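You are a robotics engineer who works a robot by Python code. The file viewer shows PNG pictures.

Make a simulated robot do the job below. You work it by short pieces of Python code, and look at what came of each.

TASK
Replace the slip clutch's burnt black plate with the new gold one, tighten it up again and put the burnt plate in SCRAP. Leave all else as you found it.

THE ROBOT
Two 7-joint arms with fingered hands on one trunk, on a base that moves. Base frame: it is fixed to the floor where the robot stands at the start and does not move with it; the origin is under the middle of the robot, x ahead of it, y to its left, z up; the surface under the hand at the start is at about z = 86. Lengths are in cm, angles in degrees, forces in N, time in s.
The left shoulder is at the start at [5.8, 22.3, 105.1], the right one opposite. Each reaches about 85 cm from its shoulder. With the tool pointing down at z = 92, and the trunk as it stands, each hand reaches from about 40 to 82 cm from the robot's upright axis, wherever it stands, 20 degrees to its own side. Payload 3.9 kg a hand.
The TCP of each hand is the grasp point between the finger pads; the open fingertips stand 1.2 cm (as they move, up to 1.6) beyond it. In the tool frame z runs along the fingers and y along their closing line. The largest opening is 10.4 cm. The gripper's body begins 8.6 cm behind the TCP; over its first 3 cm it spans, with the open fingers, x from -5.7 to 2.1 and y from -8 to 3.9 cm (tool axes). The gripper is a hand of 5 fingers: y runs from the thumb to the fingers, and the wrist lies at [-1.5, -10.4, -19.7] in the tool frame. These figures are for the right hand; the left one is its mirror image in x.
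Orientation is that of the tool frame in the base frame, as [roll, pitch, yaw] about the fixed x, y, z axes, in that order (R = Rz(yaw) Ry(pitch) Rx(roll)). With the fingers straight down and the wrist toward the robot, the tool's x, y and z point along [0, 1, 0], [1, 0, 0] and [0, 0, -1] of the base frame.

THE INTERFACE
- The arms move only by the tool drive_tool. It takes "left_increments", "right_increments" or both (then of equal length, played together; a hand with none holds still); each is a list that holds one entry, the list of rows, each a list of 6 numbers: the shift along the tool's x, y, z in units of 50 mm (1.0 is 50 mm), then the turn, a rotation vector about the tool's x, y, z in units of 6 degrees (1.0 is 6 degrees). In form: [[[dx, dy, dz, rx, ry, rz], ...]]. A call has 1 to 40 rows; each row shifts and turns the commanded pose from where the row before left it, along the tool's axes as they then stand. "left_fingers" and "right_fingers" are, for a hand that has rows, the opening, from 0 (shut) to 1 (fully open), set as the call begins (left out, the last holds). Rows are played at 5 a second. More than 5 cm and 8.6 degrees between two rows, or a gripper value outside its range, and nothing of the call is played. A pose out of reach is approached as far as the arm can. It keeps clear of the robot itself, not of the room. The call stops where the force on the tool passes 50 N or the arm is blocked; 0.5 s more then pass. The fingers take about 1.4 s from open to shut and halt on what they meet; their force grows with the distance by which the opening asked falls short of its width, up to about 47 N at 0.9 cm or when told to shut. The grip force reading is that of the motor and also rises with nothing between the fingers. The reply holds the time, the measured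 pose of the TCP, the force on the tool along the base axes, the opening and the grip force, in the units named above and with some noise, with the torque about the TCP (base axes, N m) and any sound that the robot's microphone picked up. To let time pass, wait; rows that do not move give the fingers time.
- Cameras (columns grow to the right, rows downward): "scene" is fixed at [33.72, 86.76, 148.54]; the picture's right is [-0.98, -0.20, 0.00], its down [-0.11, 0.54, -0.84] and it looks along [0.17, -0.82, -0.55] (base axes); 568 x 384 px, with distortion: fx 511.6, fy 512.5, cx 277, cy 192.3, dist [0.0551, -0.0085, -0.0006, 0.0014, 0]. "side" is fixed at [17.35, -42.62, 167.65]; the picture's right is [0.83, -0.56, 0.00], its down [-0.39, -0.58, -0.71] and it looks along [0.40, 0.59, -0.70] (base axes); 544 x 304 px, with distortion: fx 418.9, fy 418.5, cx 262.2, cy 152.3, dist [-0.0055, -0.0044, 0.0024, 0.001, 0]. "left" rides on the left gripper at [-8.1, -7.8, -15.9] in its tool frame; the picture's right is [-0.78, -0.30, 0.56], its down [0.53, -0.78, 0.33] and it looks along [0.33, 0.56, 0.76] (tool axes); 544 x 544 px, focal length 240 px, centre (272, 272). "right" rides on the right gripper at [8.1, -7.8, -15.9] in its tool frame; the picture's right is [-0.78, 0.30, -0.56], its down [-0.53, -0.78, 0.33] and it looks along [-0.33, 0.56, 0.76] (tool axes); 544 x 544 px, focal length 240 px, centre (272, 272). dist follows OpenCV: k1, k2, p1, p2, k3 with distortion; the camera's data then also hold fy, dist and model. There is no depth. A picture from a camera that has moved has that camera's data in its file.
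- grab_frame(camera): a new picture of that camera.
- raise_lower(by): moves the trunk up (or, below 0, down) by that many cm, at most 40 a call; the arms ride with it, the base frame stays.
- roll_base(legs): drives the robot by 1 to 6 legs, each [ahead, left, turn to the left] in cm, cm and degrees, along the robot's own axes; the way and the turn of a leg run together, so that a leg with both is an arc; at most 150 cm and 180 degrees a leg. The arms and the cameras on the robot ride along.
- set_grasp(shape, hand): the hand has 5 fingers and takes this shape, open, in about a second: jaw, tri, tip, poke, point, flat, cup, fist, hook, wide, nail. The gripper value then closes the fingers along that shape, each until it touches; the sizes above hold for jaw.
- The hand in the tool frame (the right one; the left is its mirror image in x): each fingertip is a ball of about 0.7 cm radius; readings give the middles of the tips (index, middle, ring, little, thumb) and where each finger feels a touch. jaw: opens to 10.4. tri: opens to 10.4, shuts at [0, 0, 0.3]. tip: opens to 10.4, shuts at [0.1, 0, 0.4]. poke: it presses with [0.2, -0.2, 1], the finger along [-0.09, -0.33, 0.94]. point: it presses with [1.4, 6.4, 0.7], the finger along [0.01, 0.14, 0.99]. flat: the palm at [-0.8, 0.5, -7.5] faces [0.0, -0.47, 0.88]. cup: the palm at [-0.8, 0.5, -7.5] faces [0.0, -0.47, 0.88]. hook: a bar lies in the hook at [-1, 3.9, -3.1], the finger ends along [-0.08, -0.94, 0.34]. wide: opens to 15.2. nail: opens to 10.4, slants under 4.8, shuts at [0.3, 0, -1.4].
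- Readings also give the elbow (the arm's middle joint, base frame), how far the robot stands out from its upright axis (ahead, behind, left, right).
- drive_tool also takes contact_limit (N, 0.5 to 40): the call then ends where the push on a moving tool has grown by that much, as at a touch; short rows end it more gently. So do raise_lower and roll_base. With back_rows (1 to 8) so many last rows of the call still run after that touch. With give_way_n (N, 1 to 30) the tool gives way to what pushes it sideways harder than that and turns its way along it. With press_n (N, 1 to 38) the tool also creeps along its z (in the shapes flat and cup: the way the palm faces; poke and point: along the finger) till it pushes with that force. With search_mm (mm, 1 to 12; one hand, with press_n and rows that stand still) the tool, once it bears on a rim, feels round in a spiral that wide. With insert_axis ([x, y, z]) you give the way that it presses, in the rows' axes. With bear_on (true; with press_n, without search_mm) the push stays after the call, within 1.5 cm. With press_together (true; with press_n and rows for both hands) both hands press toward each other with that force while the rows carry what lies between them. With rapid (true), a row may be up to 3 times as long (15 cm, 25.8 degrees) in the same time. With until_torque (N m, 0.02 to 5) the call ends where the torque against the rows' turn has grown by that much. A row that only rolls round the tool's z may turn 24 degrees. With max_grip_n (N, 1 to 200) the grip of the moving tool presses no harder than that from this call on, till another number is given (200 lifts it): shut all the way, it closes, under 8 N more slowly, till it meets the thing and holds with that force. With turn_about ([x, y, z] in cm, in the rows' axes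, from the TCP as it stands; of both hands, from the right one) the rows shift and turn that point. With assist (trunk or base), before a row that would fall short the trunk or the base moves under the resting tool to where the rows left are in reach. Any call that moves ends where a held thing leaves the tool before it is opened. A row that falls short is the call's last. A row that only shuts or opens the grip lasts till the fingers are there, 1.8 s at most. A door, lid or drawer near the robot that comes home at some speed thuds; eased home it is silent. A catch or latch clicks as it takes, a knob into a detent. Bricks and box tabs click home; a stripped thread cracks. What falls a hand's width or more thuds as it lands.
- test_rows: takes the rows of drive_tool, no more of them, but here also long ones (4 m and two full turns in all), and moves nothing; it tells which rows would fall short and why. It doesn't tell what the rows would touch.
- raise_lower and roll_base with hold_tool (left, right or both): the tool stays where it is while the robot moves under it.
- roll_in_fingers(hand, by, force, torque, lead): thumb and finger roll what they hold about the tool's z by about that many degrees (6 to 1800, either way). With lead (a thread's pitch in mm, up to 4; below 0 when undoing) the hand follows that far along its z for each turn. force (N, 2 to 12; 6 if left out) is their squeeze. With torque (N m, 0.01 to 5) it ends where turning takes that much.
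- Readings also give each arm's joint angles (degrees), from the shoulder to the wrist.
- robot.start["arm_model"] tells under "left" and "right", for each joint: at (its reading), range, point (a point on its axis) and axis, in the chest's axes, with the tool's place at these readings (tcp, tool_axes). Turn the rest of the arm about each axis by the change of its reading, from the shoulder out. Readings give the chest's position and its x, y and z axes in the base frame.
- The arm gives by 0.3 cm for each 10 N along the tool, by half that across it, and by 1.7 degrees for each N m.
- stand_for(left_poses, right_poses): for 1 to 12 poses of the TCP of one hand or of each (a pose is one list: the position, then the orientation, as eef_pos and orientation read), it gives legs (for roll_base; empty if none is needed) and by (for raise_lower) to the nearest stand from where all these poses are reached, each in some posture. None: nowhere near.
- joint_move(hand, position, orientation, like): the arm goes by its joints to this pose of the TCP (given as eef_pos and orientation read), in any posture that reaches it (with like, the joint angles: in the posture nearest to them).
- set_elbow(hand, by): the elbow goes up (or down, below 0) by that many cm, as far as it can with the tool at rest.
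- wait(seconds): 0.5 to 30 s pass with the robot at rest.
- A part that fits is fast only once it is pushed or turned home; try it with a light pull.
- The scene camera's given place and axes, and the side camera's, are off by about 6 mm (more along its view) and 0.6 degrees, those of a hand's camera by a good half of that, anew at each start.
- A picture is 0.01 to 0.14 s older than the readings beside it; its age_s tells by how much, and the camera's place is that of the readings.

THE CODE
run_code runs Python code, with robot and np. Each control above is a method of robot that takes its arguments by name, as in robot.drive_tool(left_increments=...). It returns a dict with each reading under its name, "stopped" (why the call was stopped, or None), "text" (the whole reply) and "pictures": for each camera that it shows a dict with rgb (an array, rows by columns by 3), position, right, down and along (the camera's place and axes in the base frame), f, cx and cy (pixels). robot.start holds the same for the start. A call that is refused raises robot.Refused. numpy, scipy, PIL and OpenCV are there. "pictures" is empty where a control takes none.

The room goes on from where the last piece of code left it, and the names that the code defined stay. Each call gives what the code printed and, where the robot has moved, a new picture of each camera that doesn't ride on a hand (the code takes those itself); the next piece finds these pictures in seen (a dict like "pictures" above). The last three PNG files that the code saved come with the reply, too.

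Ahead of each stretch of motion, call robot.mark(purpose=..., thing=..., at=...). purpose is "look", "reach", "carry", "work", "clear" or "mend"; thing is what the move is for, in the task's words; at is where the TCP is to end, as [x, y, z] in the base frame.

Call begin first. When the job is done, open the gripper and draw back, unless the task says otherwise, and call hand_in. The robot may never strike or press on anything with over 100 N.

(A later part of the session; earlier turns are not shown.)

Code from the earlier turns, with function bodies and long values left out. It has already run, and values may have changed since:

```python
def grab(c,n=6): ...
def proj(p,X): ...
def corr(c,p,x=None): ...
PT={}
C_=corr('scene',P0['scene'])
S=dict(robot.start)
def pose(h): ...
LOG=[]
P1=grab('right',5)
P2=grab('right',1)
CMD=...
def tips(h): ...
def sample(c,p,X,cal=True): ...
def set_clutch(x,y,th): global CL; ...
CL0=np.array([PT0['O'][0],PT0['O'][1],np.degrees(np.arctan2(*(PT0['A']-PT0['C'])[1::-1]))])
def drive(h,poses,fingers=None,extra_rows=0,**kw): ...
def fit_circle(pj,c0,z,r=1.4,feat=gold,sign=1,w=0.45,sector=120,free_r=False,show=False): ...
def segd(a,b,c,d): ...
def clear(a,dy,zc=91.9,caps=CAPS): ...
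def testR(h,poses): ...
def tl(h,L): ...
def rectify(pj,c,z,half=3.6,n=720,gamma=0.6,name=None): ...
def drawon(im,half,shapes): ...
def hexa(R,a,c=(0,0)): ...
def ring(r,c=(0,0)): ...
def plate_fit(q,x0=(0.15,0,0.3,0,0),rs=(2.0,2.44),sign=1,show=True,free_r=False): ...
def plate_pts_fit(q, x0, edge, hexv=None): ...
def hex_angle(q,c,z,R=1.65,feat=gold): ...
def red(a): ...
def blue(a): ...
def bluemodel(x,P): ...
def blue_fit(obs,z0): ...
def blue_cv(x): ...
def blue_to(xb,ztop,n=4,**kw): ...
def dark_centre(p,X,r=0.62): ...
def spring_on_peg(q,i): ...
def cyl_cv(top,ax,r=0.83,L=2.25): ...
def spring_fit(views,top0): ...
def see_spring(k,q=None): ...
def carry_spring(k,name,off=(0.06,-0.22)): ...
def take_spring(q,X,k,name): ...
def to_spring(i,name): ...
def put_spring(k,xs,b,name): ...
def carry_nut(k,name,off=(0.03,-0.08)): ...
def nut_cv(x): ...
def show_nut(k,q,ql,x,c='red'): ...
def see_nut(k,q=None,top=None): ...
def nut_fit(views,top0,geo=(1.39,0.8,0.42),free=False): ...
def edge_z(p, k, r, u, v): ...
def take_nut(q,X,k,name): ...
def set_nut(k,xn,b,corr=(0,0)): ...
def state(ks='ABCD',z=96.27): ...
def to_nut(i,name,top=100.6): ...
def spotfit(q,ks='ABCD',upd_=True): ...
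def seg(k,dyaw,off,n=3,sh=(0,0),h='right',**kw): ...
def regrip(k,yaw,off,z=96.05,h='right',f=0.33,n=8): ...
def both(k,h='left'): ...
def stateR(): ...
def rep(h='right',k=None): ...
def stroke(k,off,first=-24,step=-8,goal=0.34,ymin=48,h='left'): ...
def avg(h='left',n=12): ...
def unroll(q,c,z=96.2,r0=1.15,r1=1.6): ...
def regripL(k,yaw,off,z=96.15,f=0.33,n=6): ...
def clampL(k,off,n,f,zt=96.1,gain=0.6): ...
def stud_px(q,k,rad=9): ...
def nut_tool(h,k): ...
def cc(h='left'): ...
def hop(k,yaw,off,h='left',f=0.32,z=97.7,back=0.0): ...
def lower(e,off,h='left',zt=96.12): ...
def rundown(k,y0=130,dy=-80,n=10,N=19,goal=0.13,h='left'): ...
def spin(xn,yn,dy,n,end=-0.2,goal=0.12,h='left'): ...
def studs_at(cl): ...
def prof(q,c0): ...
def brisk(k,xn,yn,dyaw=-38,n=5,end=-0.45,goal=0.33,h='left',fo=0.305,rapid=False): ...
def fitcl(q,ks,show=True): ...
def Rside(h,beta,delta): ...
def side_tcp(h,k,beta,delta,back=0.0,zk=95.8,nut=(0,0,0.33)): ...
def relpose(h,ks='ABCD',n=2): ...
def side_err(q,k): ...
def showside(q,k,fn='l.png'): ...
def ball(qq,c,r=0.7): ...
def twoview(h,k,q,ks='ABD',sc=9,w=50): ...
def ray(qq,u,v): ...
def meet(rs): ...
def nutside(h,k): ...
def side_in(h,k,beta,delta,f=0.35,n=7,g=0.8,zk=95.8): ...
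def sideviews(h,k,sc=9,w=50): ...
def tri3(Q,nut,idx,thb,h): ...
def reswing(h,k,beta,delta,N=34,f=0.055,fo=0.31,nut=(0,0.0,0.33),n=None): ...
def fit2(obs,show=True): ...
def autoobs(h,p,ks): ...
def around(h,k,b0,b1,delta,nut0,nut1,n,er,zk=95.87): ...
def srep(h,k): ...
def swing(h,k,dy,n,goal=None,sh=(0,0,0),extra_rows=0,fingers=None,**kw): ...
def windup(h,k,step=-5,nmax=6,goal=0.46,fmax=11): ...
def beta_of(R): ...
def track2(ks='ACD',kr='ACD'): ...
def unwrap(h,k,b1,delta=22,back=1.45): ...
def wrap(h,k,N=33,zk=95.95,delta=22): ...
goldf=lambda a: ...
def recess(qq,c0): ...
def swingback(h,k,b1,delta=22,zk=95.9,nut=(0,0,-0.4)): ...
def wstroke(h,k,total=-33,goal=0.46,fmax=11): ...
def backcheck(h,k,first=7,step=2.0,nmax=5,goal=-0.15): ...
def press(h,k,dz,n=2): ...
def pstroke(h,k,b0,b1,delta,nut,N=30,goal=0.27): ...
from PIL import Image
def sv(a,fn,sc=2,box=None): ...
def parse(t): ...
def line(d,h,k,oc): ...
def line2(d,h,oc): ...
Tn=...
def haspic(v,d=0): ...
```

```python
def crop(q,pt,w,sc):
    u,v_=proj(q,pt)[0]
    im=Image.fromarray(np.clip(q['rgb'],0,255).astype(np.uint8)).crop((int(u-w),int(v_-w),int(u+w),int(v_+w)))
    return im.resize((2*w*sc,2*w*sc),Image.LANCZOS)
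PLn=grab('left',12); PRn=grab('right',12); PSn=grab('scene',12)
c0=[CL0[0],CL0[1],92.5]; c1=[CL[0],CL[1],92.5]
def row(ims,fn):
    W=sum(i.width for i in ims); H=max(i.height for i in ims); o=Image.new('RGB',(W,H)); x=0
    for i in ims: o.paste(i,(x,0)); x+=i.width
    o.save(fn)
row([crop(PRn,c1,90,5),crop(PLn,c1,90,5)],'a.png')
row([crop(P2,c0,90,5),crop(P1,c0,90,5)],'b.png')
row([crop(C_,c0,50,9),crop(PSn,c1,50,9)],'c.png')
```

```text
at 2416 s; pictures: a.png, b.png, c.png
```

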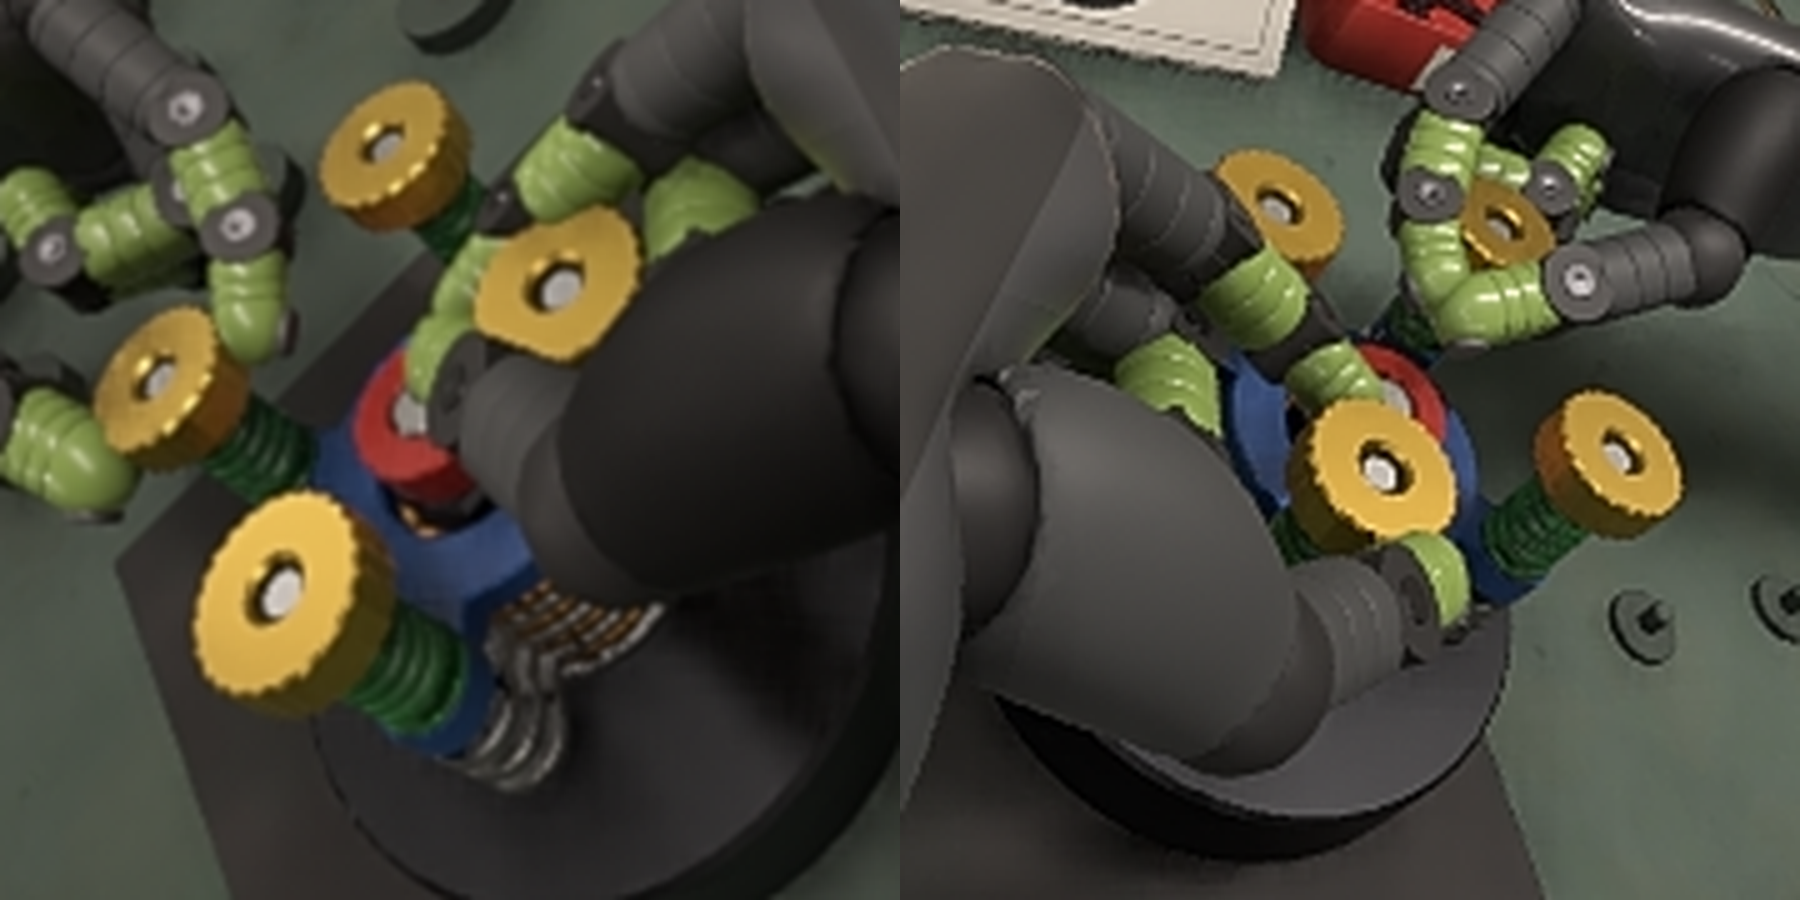

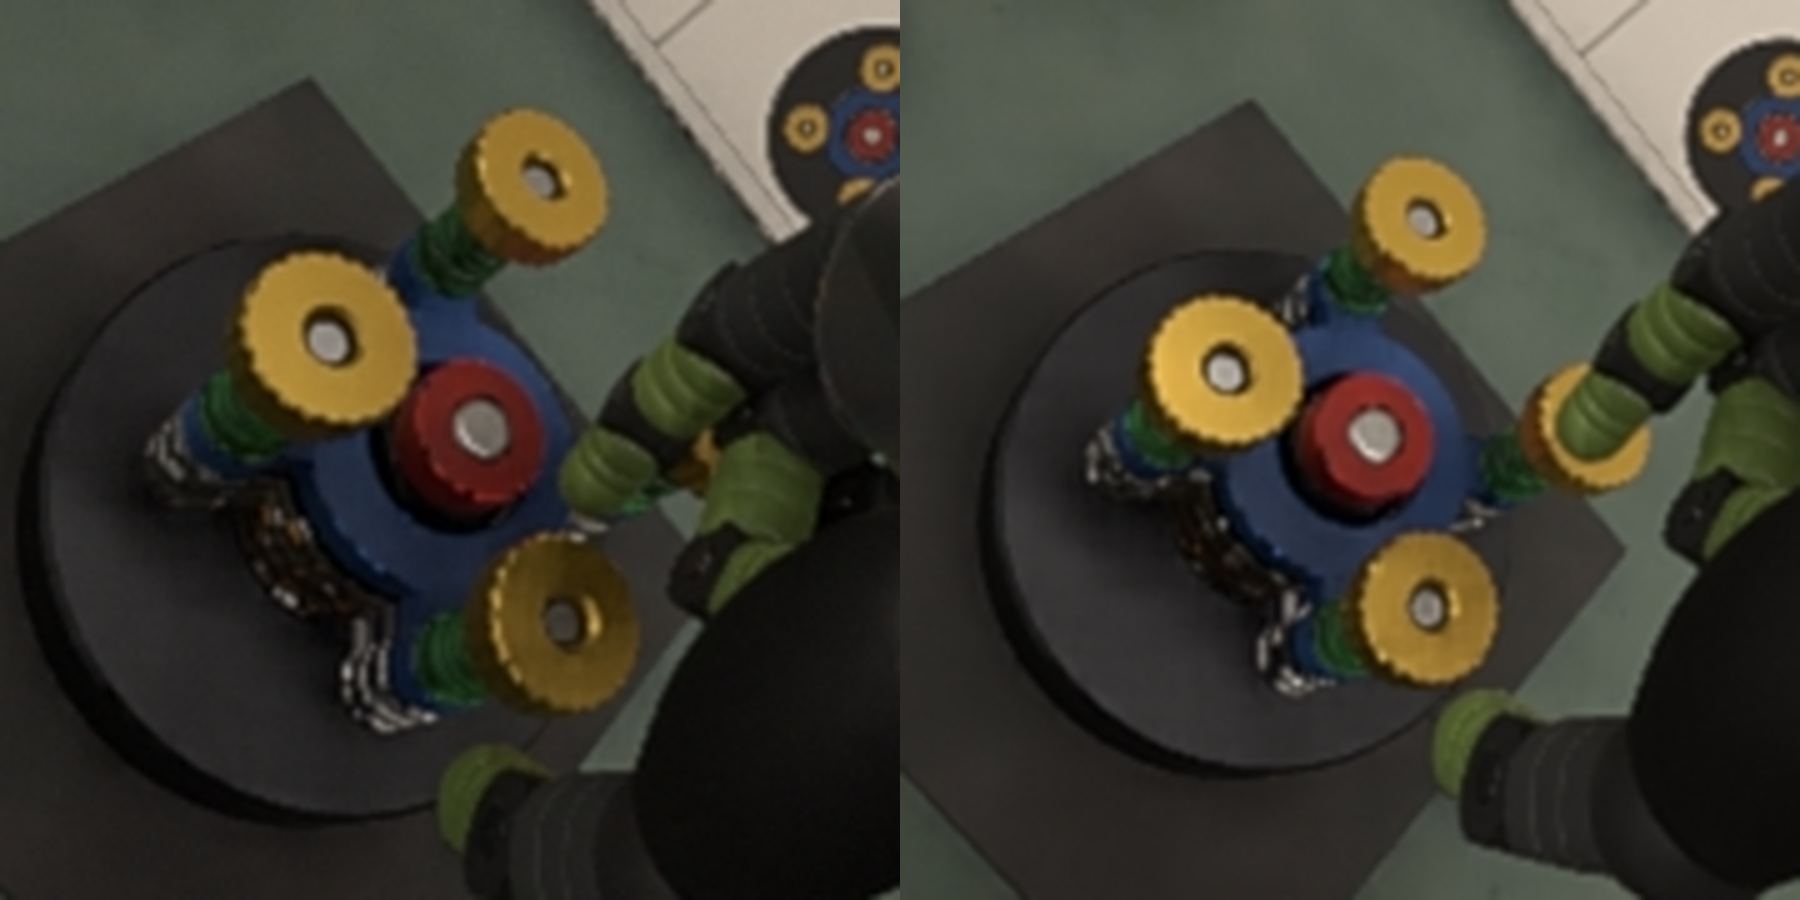

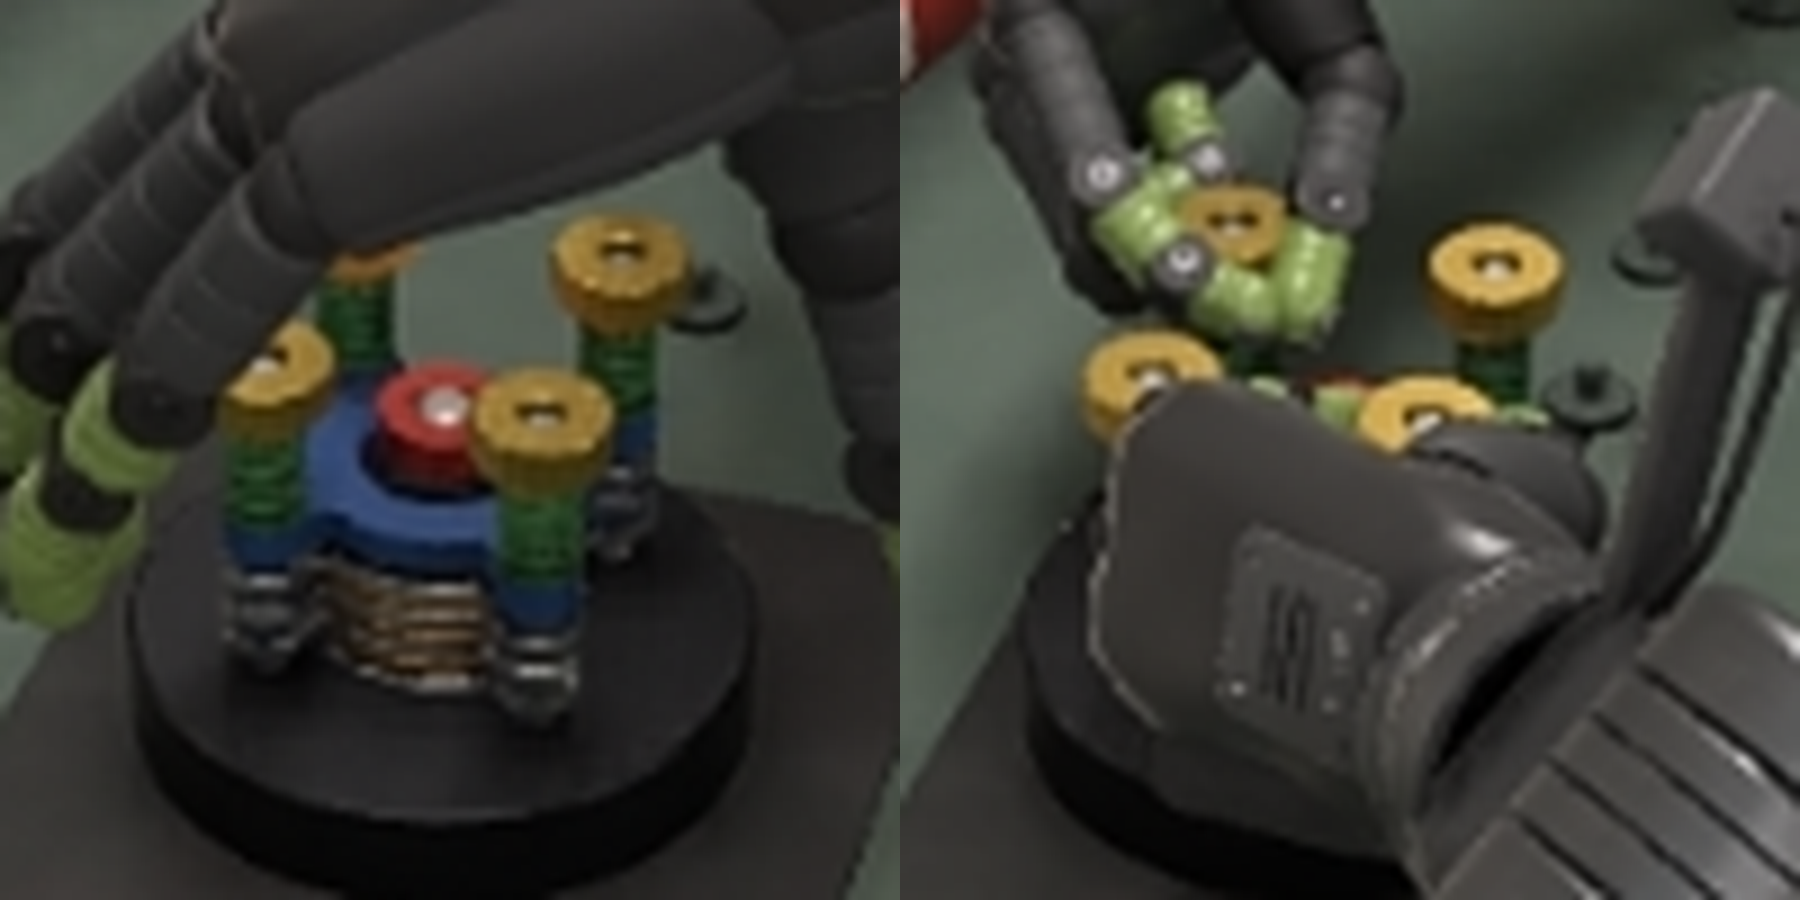

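```python
import scipy.ndimage as ndi
def rect(q,k,c=None,half=1.9,n=381):
    c=np.array(PT[k][:2]) if c is None else np.array(c[:2])
    s=np.linspace(-half,half,n)
    X=np.stack([c[0]-s[:,None]+0*s[None,:],c[1]-s[None,:]+0*s[:,None],np.full((n,n),96.22)],-1)
    return sample(None,q,X,False)
def cq(c,n=12):
    p=grab(c,n); q=corr(c,p); q['rgb']=p['rgb']; return q
def toim(I,sc=1): 
    im=Image.fromarray(np.clip(I,0,255).astype(np.uint8)); return im.resize((im.width*sc,im.height*sc))
K0={c:cq(c) for c in ('left','right')}
a=[toim(rect(K0['right'],k)) for k in 'ABCD']; b=[toim(rect(K0['left'],k)) for k in 'ABCD']
o=Image.new('RGB',(381*4,762))
for i in range(4): o.paste(a[i],(381*i,0)); o.paste(b[i],(381*i,381))
o.save('a.png')
```

```text
at 2416 s; pictures: a.png
```

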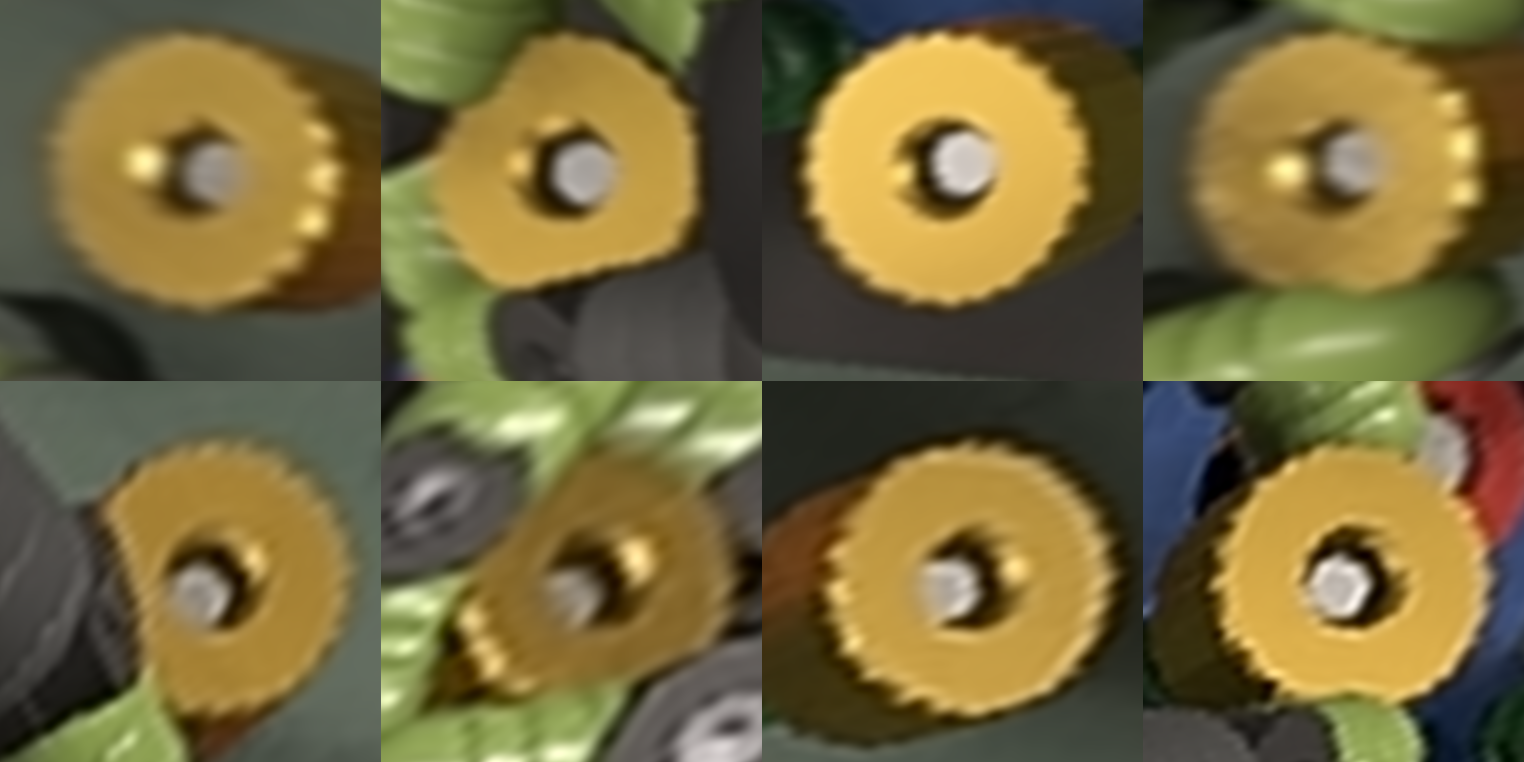

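```python
def glints(q,k):
    c=fit_circle(q,PT[k],96.22,sector=100,feat=goldf)
    v=q['position'][:2]-c[:2]; a0=np.degrees(np.arctan2(v[1],v[0]))
    U=unroll(q,c,96.2,1.2,1.45); g=U[...,1].max(0)
    idx=(np.arange(-45,46)+int(a0))%360; s=g[idx]
    pk=[(int(a0)-45+i+0.5*(s[i-1]-s[i+1])/(s[i-1]-2*s[i]+s[i+1]),s[i]) for i in range(1,90) if s[i]>s[i-1] and s[i]>=s[i+1] and s[i]>np.median(s)]
    return c,[(round(a,1),int(b)) for a,b in pk]
OC=np.array([-0.25,0,-1.9])
robot.mark(purpose='work',thing='slip clutch nut B: check that it holds',at=[50.2,9.3,95.25])
seq=[K0['left']]; print(glints(seq[0],'B'))
for st in (5,4,4):
    r,Tn,F=swing('right','B',st,1,extra_rows=1)
    seq.append(cq('left',8)); print(glints(seq[-1],'B'))
    if Tn<-0.16: break
row([toim(rect(q,'B')) for q in seq],'a.png')
```

```text
(array([51.10283818,  7.3174421 , 96.22      ]), [(np.float64(92.9), 179), (np.float64(97.5), 176), (np.float64(109.1), 207), (np.float64(122.7), 193), (np.float64(132.3), 208), (np.float64(148.2), 165)])
right t 2416.8 pos [50.39, 9.23, 95.19] ori [-179.8, -67.5, 123.5] F [-0.2, -1.6, 10.2] T [-0.24, -0.33, 0.01] gap 1.24 grip 45.0 stopped None
    err [-0.18  0.14  0.67]
  >> beta 123.7 Tnut 0.03 Ftool [ 9.  -1.1 -5. ] g 45.0 tips [0.25, -0.05, -0.15] [0.31, -0.87, -0.02] touch [[0.29, 0.98, -1.42], [-0.73, 0.1, -3.41], -, -, [0.33, -1.3, -1.51]] nut [-0.15 -0.31 -1.94]
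(array([51.08917001,  7.27629452, 96.22      ]), [(np.float64(108.2), 216), (np.float64(115.1), 167), (np.float64(121.9), 183), (np.float64(128.1), 224), (np.float64(144.8), 186)])
right t 2417.7 pos [50.16, 9.23, 95.2] ori [179.5, -67.4, 128.0] F [-2.4, -2.0, 9.7] T [-0.24, -0.39, -0.09] gap 1.24 grip 44.7 stopped None
    err [-0.31  0.22  0.68]
  >> beta 127.5 Tnut -0.03 Ftool [ 8.9 -3.1 -3.8] g 44.7 tips [0.25, -0.05, -0.15] [0.31, -0.87, -0.02] touch [[0.22, 0.94, -1.36], [-0.68, 0.12, -3.37], -, -, [0.35, -1.3, -1.47]] nut [-0.2  -0.25 -2.05]
(array([51.28559849,  7.05711454, 96.22      ]), [(np.float64(112.2), 217), (np.float64(121.7), 166), (np.float64(131.8), 205), (np.float64(149.9), 183)])
right t 2418.3 pos [50.13, 9.14, 95.09] ori [179.0, -67.4, 132.1] F [1.3, 0.0, 10.6] T [-0.2, -0.36, -0.06] gap 1.24 grip 44.7 stopped None
    err [-0.24  0.21  0.57]
  >> beta 131.0 Tnut -0.08 Ftool [ 9.5  1.  -4.9] g 44.7 tips [0.25, -0.05, -0.15] [0.31, -0.87, -0.02] touch [[0.32, 0.98, -1.42], [-0.68, 0.19, -3.39], -, -, [0.34, -1.33, -1.51]] nut [-0.07 -0.29 -2.03]
(array([51.26657766,  7.06691545, 96.22      ]), [(np.float64(113.1), 197), (np.float64(118.9), 233), (np.float64(132.4), 177), (np.float64(137.8), 188), (np.float64(151.7), 160)])
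at 2418 s; pictures: scene, side, a.png
```

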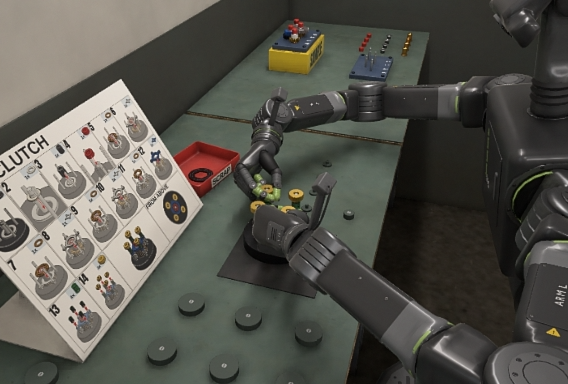

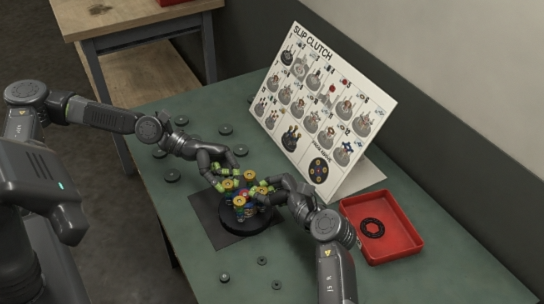

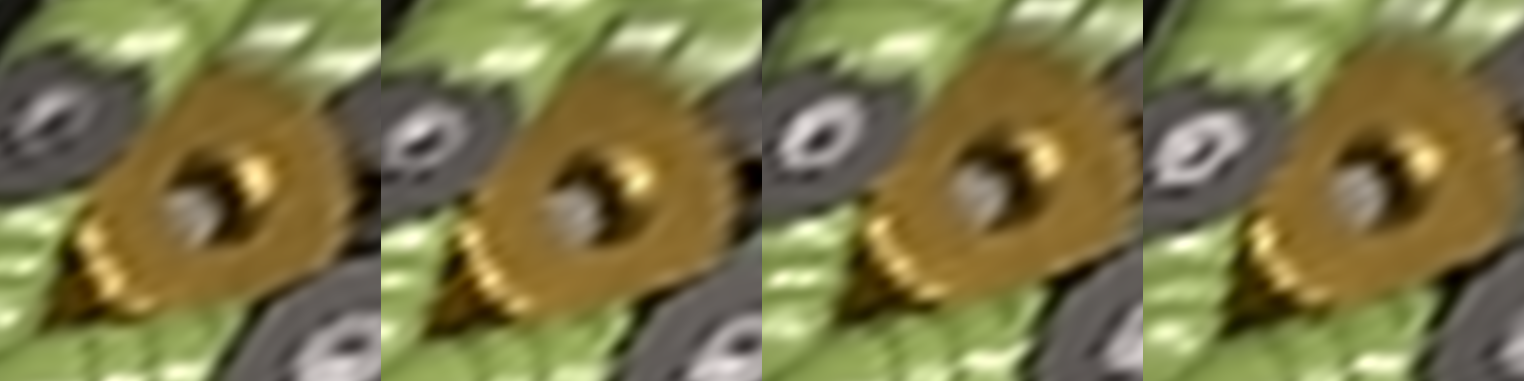

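```python
u,v_=proj(seq[0],PT['B'])[0]; u=int(u); v_=int(v_)
o=[]
for q in seq:
    im=toim(q['rgb']).crop((u-16,v_-16,u+16,v_+16)).resize((448,448),Image.BICUBIC); o.append(im)
row(o,'a.png')
for q in seq:
    qq=dict(seq[0]); qq['rgb']=q['rgb']; c,g=glints(qq,'B'); print(np.round(c,2),[(float(a),b) for a,b in g])
```

```text
[51.1   7.32 96.22] [(92.9, 179), (97.5, 176), (109.1, 207), (122.7, 193), (132.3, 208), (148.2, 165)]
[51.09  7.31 96.22] [(107.6, 216), (114.4, 167), (121.0, 183), (127.3, 223), (143.9, 186)]
[51.25  7.69 96.22] [(110.4, 216), (119.8, 166), (129.2, 205), (146.9, 183)]
[51.29  7.71 96.22] [(113.0, 197), (118.6, 232), (131.8, 177), (137.1, 189), (150.7, 160)]
at 2418 s; pictures: a.png
```

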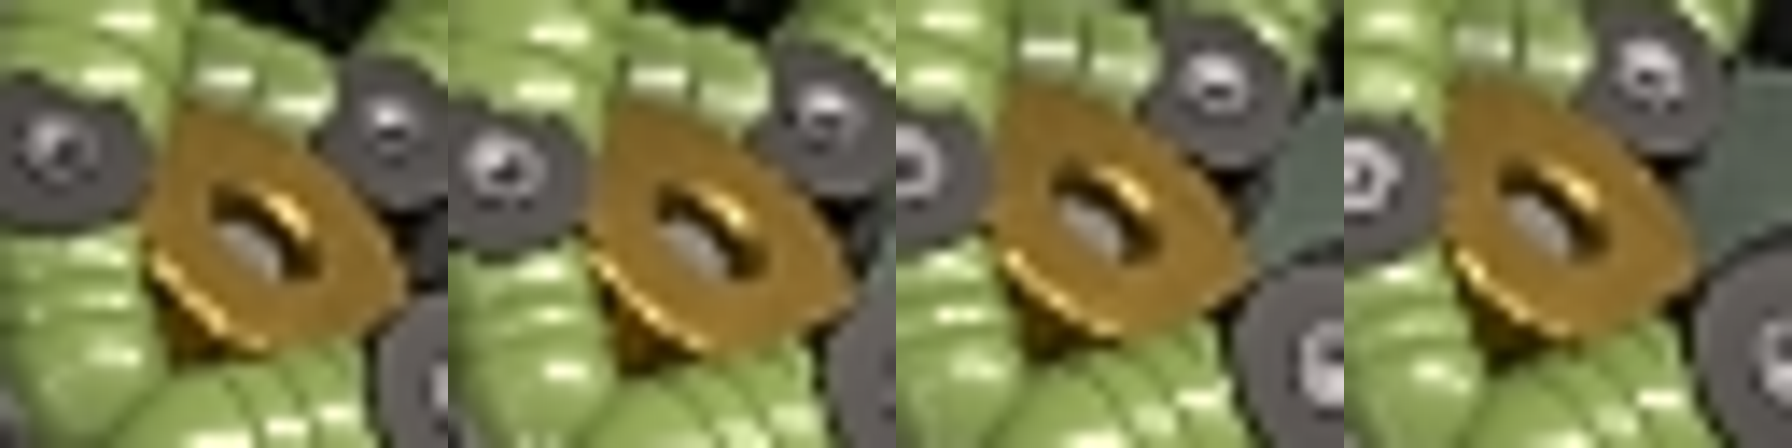

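```python
K1={c:cq(c,16) for c in ('left','right')}
u,v_=proj(K0['right'],PT['B'])[0]; u=int(u); v_=int(v_)
def enh(q,u,v_,w=26,sc=16):
    a=q['rgb'][v_-w:v_+w,u-w:u+w].astype(float); a=a+1.5*(a-ndi.gaussian_filter(a,(1.2,1.2,0)))
    return toim(a).resize((2*w*sc,2*w*sc),Image.BICUBIC)
row([enh(PRn,u,v_),enh(K1['right'],u,v_)],'a.png')
row([toim(rect(K0['right'],k)) for k in 'ACD']+[toim(rect(K1['right'],k)) for k in 'ACD'],'b.png')
for Kx in (K0,K1):
    print([np.round(fit_circle(Kx['right'],PT[k],96.22,sector=100,feat=goldf)[:2],2) for k in 'ACD'])
```

```text
[array([51.71, 13.24]), array([45.72,  8.06]), array([46.1 , 13.63])]
[array([51.54, 13.59]), array([45.47,  8.5 ]), array([45.91, 13.89])]
at 2418 s; pictures: a.png
```

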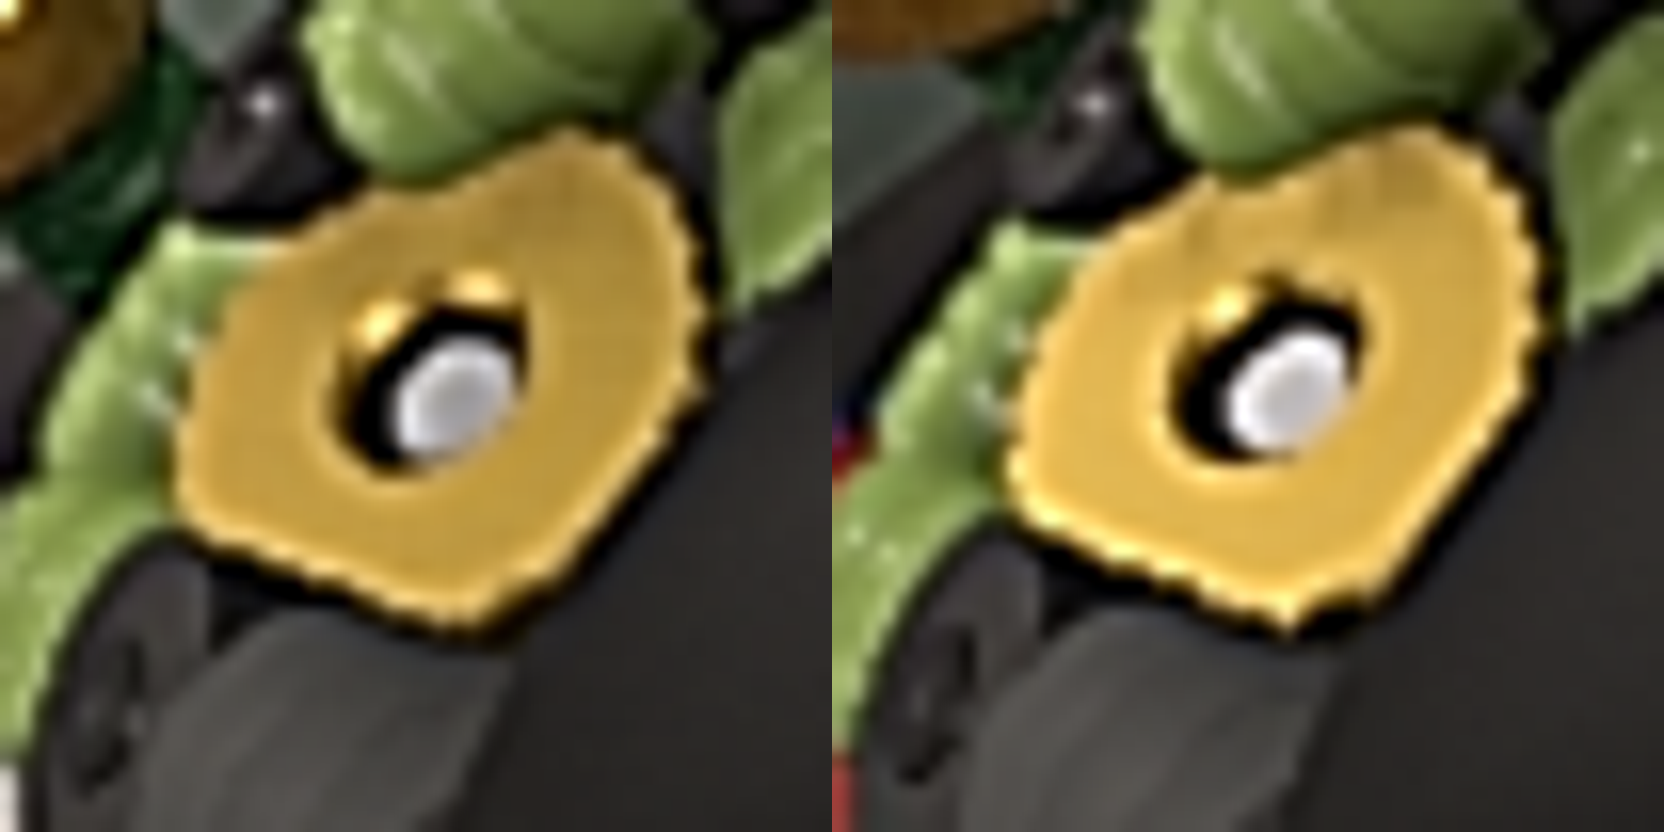

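```python
robot.mark(purpose='work',thing='slip clutch nut B: tighten',at=[50.4,9.3,95.25])
r,Tn,F=swing('right','B',-12,2,extra_rows=1)
OC=np.array([0,0,0.35])
robot.mark(purpose='work',thing='slip clutch nut D: check that it holds',at=[45.9,13.65,95.9])
seq=[cq('right',8)]; c,g=glints(seq[-1],'D'); print(np.round(c,2),[(float(a),b) for a,b in g])
for st in (9,5,5):
    F=pose('left')[1].T@np.array(S['left_force'])
    r,Tn,F=swing('left','D',st,2 if st>8 else 1,sh=tuple(np.clip(F*0.015,-0.08,0.08)*(np.abs(F)>3)),extra_rows=1)
    seq.append(cq('right',8)); c,g=glints(seq[-1],'D'); print(np.round(c,2),[(float(a),b) for a,b in g])
    if Tn<-0.16: break
row([toim(rect(q,'D')) for q in seq],'a.png')
```

```text
right t 2419.0 pos [50.39, 9.26, 95.15] ori [178.6, -67.5, 121.0] F [-1.5, 0.8, 11.1] T [-0.36, -0.32, 0.29] gap 1.25 grip 45.1 stopped None
    err [-0.29  0.1   0.63]
  >> beta 119.5 Tnut 0.31 Ftool [10.8 -0.8 -2.9] g 45.1 tips [0.25, -0.05, -0.15] [0.31, -0.87, -0.02] touch [[0.31, 1.16, -1.5], [-0.7, 0.11, -3.3], -, -, [0.26, -1.33, -1.56]] nut [-0.12 -0.19 -2.  ]
[45.93 13.75 96.22] [(-116.7, 161), (-99.3, 220), (-78.3, 221), (-62.6, 186), (-42.0, 161)]
left t 2420.0 pos [45.76, 13.19, 96.08] ori [-178.7, 65.3, 93.1] F [2.1, -5.4, 0.9] T [-0.01, 0.05, -0.11] gap 2.16 grip 29.8 stopped None
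    err [-0.39 -0.66  0.35]
  >> beta -88.3 Tnut -0.12 Ftool [-3.1  1.9  4.6] g 29.8 tips [0.01, 1.8, 0.25] [0.1, -1.52, 0.28] touch [[0.03, 1.49, 0.21], -, -, -, [0.18, -1.07, 0.06]] nut [ 0.38  0.1  -0.16]
[45.93 13.96 96.22] [(-111.9, 166), (-94.7, 225), (-74.3, 213), (-58.6, 165)]
left t 2420.7 pos [45.77, 13.19, 96.03] ori [-179.0, 65.2, 98.0] F [2.1, -3.9, 0.7] T [-0.04, 0.08, -0.09] gap 2.22 grip 30.0 stopped None
    err [-0.37 -0.57  0.28]
  >> beta -83.1 Tnut -0.10 Ftool [-2.4  1.6  3.5] g 30.0 tips [-0.16, 1.78, 0.32] [0.01, -1.49, 0.15] touch [[-0.05, 1.54, 0.16], -, -, -, [0.09, -1.12, 0.09]] nut [ 0.33  0.12 -0.18]
[45.94 14.01 96.22] [(-106.8, 170), (-88.5, 206), (-70.6, 192), (-40.5, 149)]
left t 2421.2 pos [45.88, 13.22, 95.88] ori [-178.1, 65.0, 104.0] F [2.3, -2.7, 1.4] T [0.02, 0.06, -0.08] gap 2.19 grip 30.1 stopped None
    err [-0.24 -0.49  0.15]
  >> beta -78.1 Tnut -0.09 Ftool [-2.6  1.7  2.2] g 30.1 tips [-0.15, 1.81, 0.38] [0.01, -1.49, 0.15] touch [[-0.09, 1.52, 0.18], -, -, -, [-0.04, -1.14, 0.18]] nut [ 0.19  0.03 -0.22]
[45.92 14.09 96.22] [(-99.0, 171), (-84.2, 176), (-64.6, 162), (-49.5, 148)]
at 2421 s; pictures: scene, side, a.png
```

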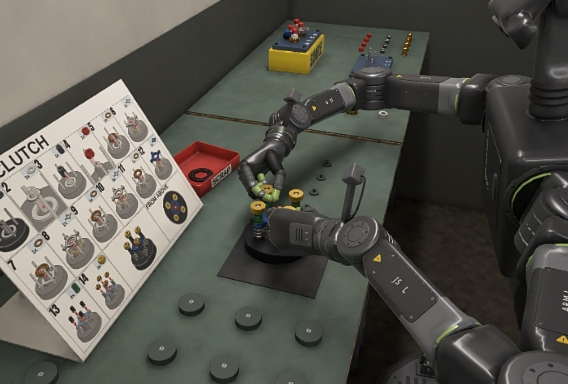

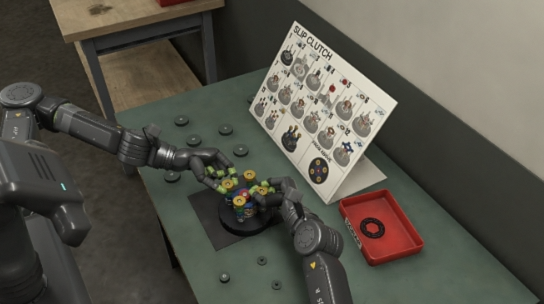

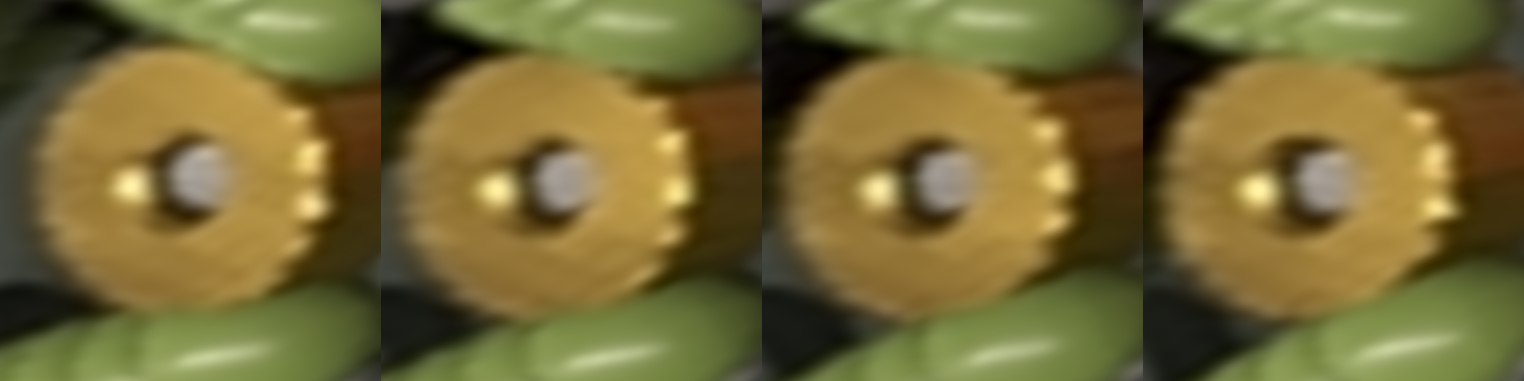

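```python
robot.mark(purpose='work',thing='slip clutch nut D: tighten',at=[45.95,13.5,95.9])
for st in (-13,-4,-3):
    F=pose('left')[1].T@np.array(S['left_force'])
    r,Tn,F=swing('left','D',st,3 if st<-8 else 1,sh=tuple(np.clip(F*0.015,-0.08,0.08)*(np.abs(F)>3)),extra_rows=1)
    q=cq('right',8); c,g=glints(q,'D'); print(np.round(c,2),[(float(a),b) for a,b in g])
    if Tn>0.27 or np.linalg.norm(F)>8: break
```

```text
left t 2422.4 pos [45.92, 13.21, 95.88] ori [-179.1, 65.4, 89.9] F [2.1, -8.3, -0.9] T [0.02, 0.0, 0.04] gap 2.15 grip 29.9 stopped None
    err [-0.27 -0.51  0.15]
  >> beta -91.1 Tnut 0.03 Ftool [-2.6  2.2  7.9] g 29.9 tips [-0.05, 1.69, 0.42] [-0.1, -1.56, 0.2] touch [[-0.12, 1.43, 0.18], -, -, -, [0.01, -1.08, 0.08]] nut [ 0.19 -0.07 -0.23]
[45.95 13.95 96.22] [(-107.1, 174), (-90.8, 216), (-70.4, 205), (-60.4, 150), (-53.8, 149)]
at 2422 s; pictures: scene, side
```

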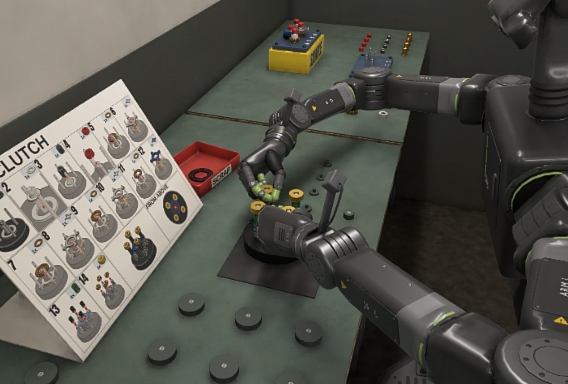

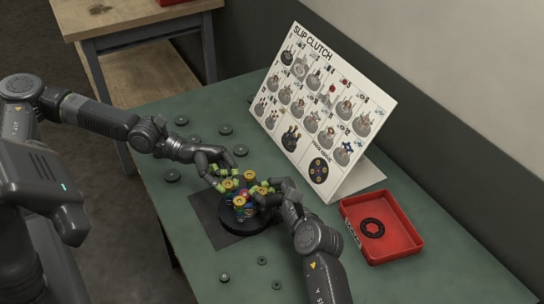

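```python
robot.mark(purpose='reach',thing='slip clutch nut D: firmer grip',at=[45.9,13.0,95.7])
p0,R0=CMD['left']; o=np.array([0,0,0.1]); c=p0+R0@o; ps=[(p0,R0)]
b0=beta_of(R0)
for f in (1/3,2/3,1):
    R=Rside('left',b0+(-72-b0)*f,24-2*f); ps.append((c-R@o+R[:,2]*0.3*f,R))
r=drive('left',ps,0.3); tips('left')
track2('ACD','ACD'); print(np.round(nutside('left','D'),2), {k:np.round(PT[k],2) for k in 'ABCD'})
Q=sideviews('left','D')
```

```text
left t 2426.2 pos [45.94, 13.28, 95.67] ori [-178.7, 67.5, 108.5] F [0.1, 0.5, -0.7] T [-0.01, -0.01, 0.0] gap 3.05 grip 0.0 stopped None
    err [-0.31 -0.17  0.06]
    tips [-0.03, 2.18, 0.45] [-0.03, -2.46, 0.26] touch [] []
clutch [48.58 10.49 41.41] cam [-0.15 -0.03 -0.05  0.01 -0.06  0.01  0.11  0.05 -0.08 -0.01  0.03 -0.02] cost 3.5
    moved [ 0.77 -2.96  2.2 ]
[-0.04  0.06 -0.24] {'A': array([51.58, 13.14, 96.1 ]), 'B': array([51.23,  7.49, 96.1 ]), 'C': array([45.58,  7.85, 96.1 ]), 'D': array([45.94, 13.49, 96.1 ])}
at 2426 s; pictures: scene, side, l.png, r.png
```

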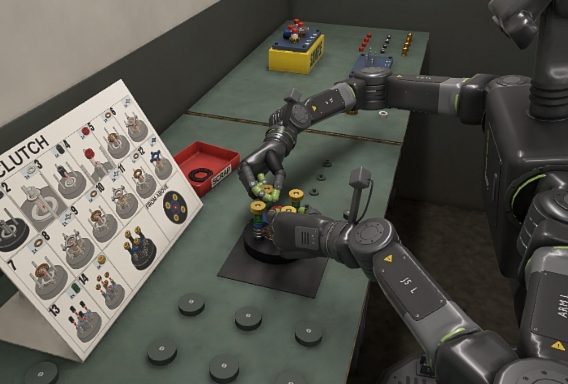

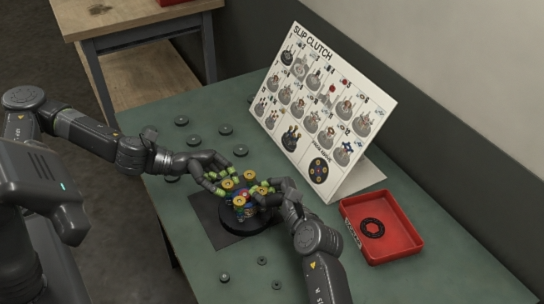

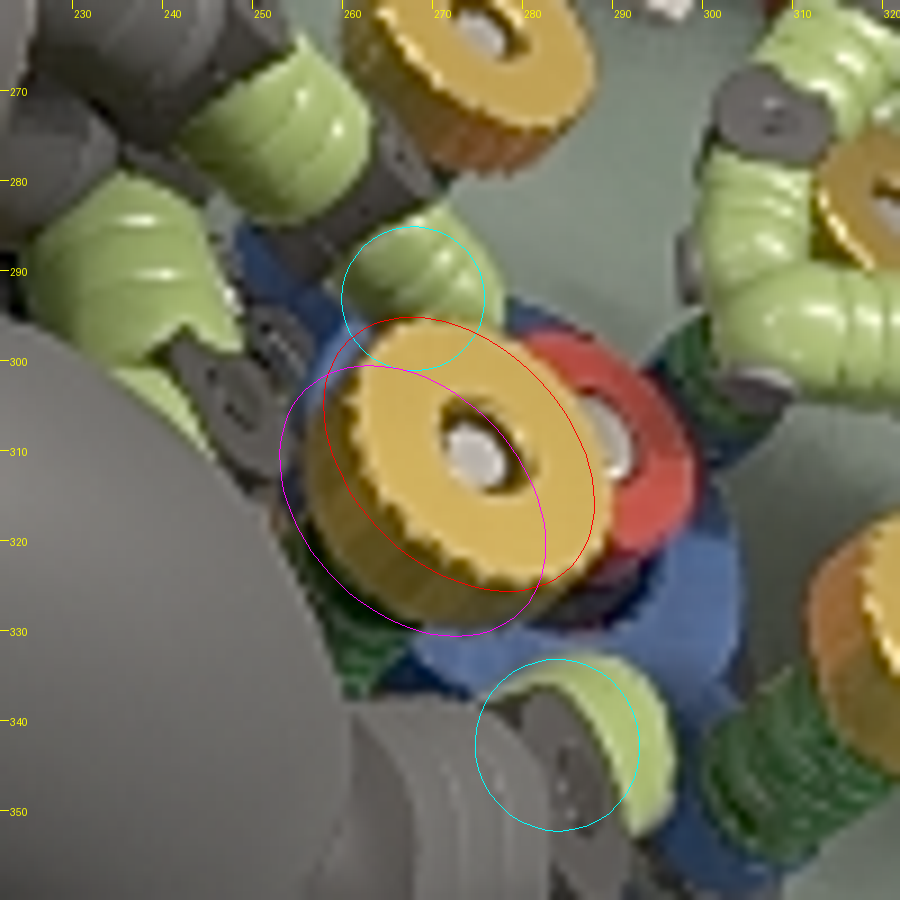

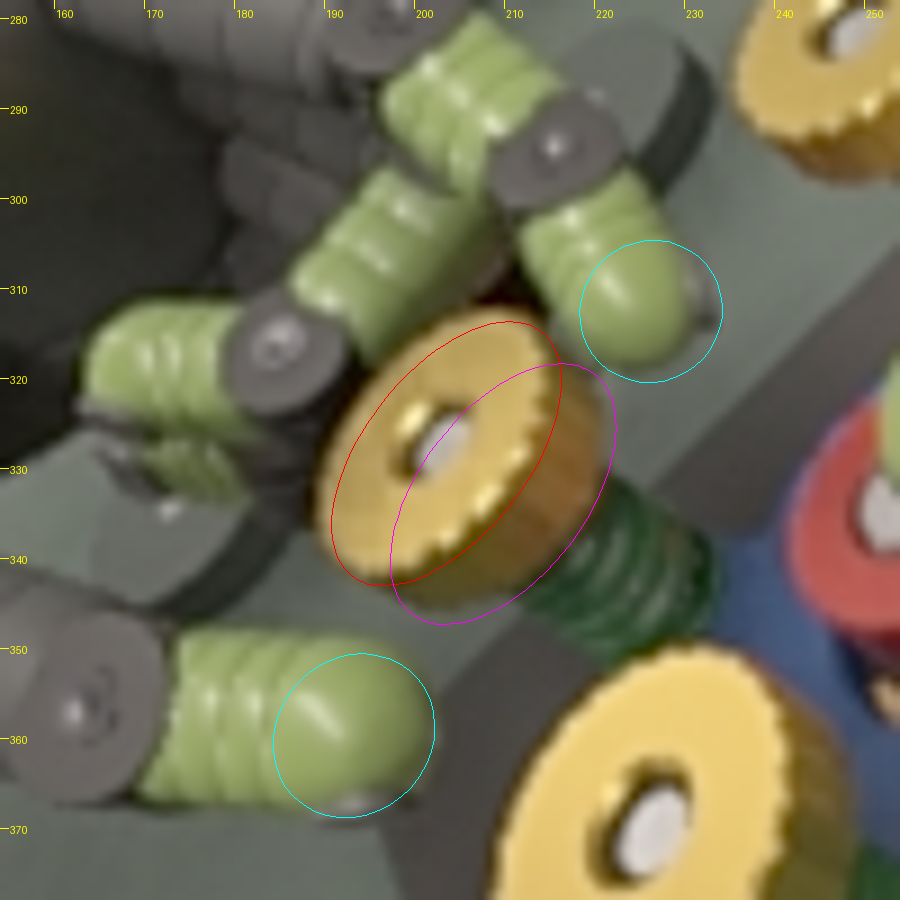

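```python
OC=np.array([0.25,0,-1.9])
Tn,F=wrap('left','D',N=33)
q=cq('right',8); row([crop(q,PT['D'],40,10),crop(cq('left',4),PT['D'],40,10)],'a.png')
```

```text
nut before [-0.04  0.06 -0.24]
left t 2427.5 pos [46.4, 12.04, 95.67] ori [-178.5, 67.5, 108.9] F [2.3, 3.0, 0.5] T [0.0, 0.02, -0.09] gap 1.68 grip 10.4 stopped None
    err [-0.23  0.01  0.21]
left t 2428.2 pos [46.43, 11.76, 95.36] ori [-178.5, 67.5, 108.8] F [4.3, 2.3, -0.4] T [-0.07, 0.0, -0.14] gap 1.37 grip 33.0 stopped None
    err [-0.24 -0.14 -0.05]
  >> beta -72.8 Tnut -0.05 Ftool [ 0.7  4.8 -0.7] g 33.0 tips [-0.14, 0.49, 0.08] [-0.2, -0.91, 0.05] touch [[-0.14, 1.05, -0.88], [0.65, 0.53, -3.11], -, -, [-0.15, -1.01, -1.09]] nut [ 0.28  0.04 -1.83]
at 2428 s; pictures: scene, side, a.png
```

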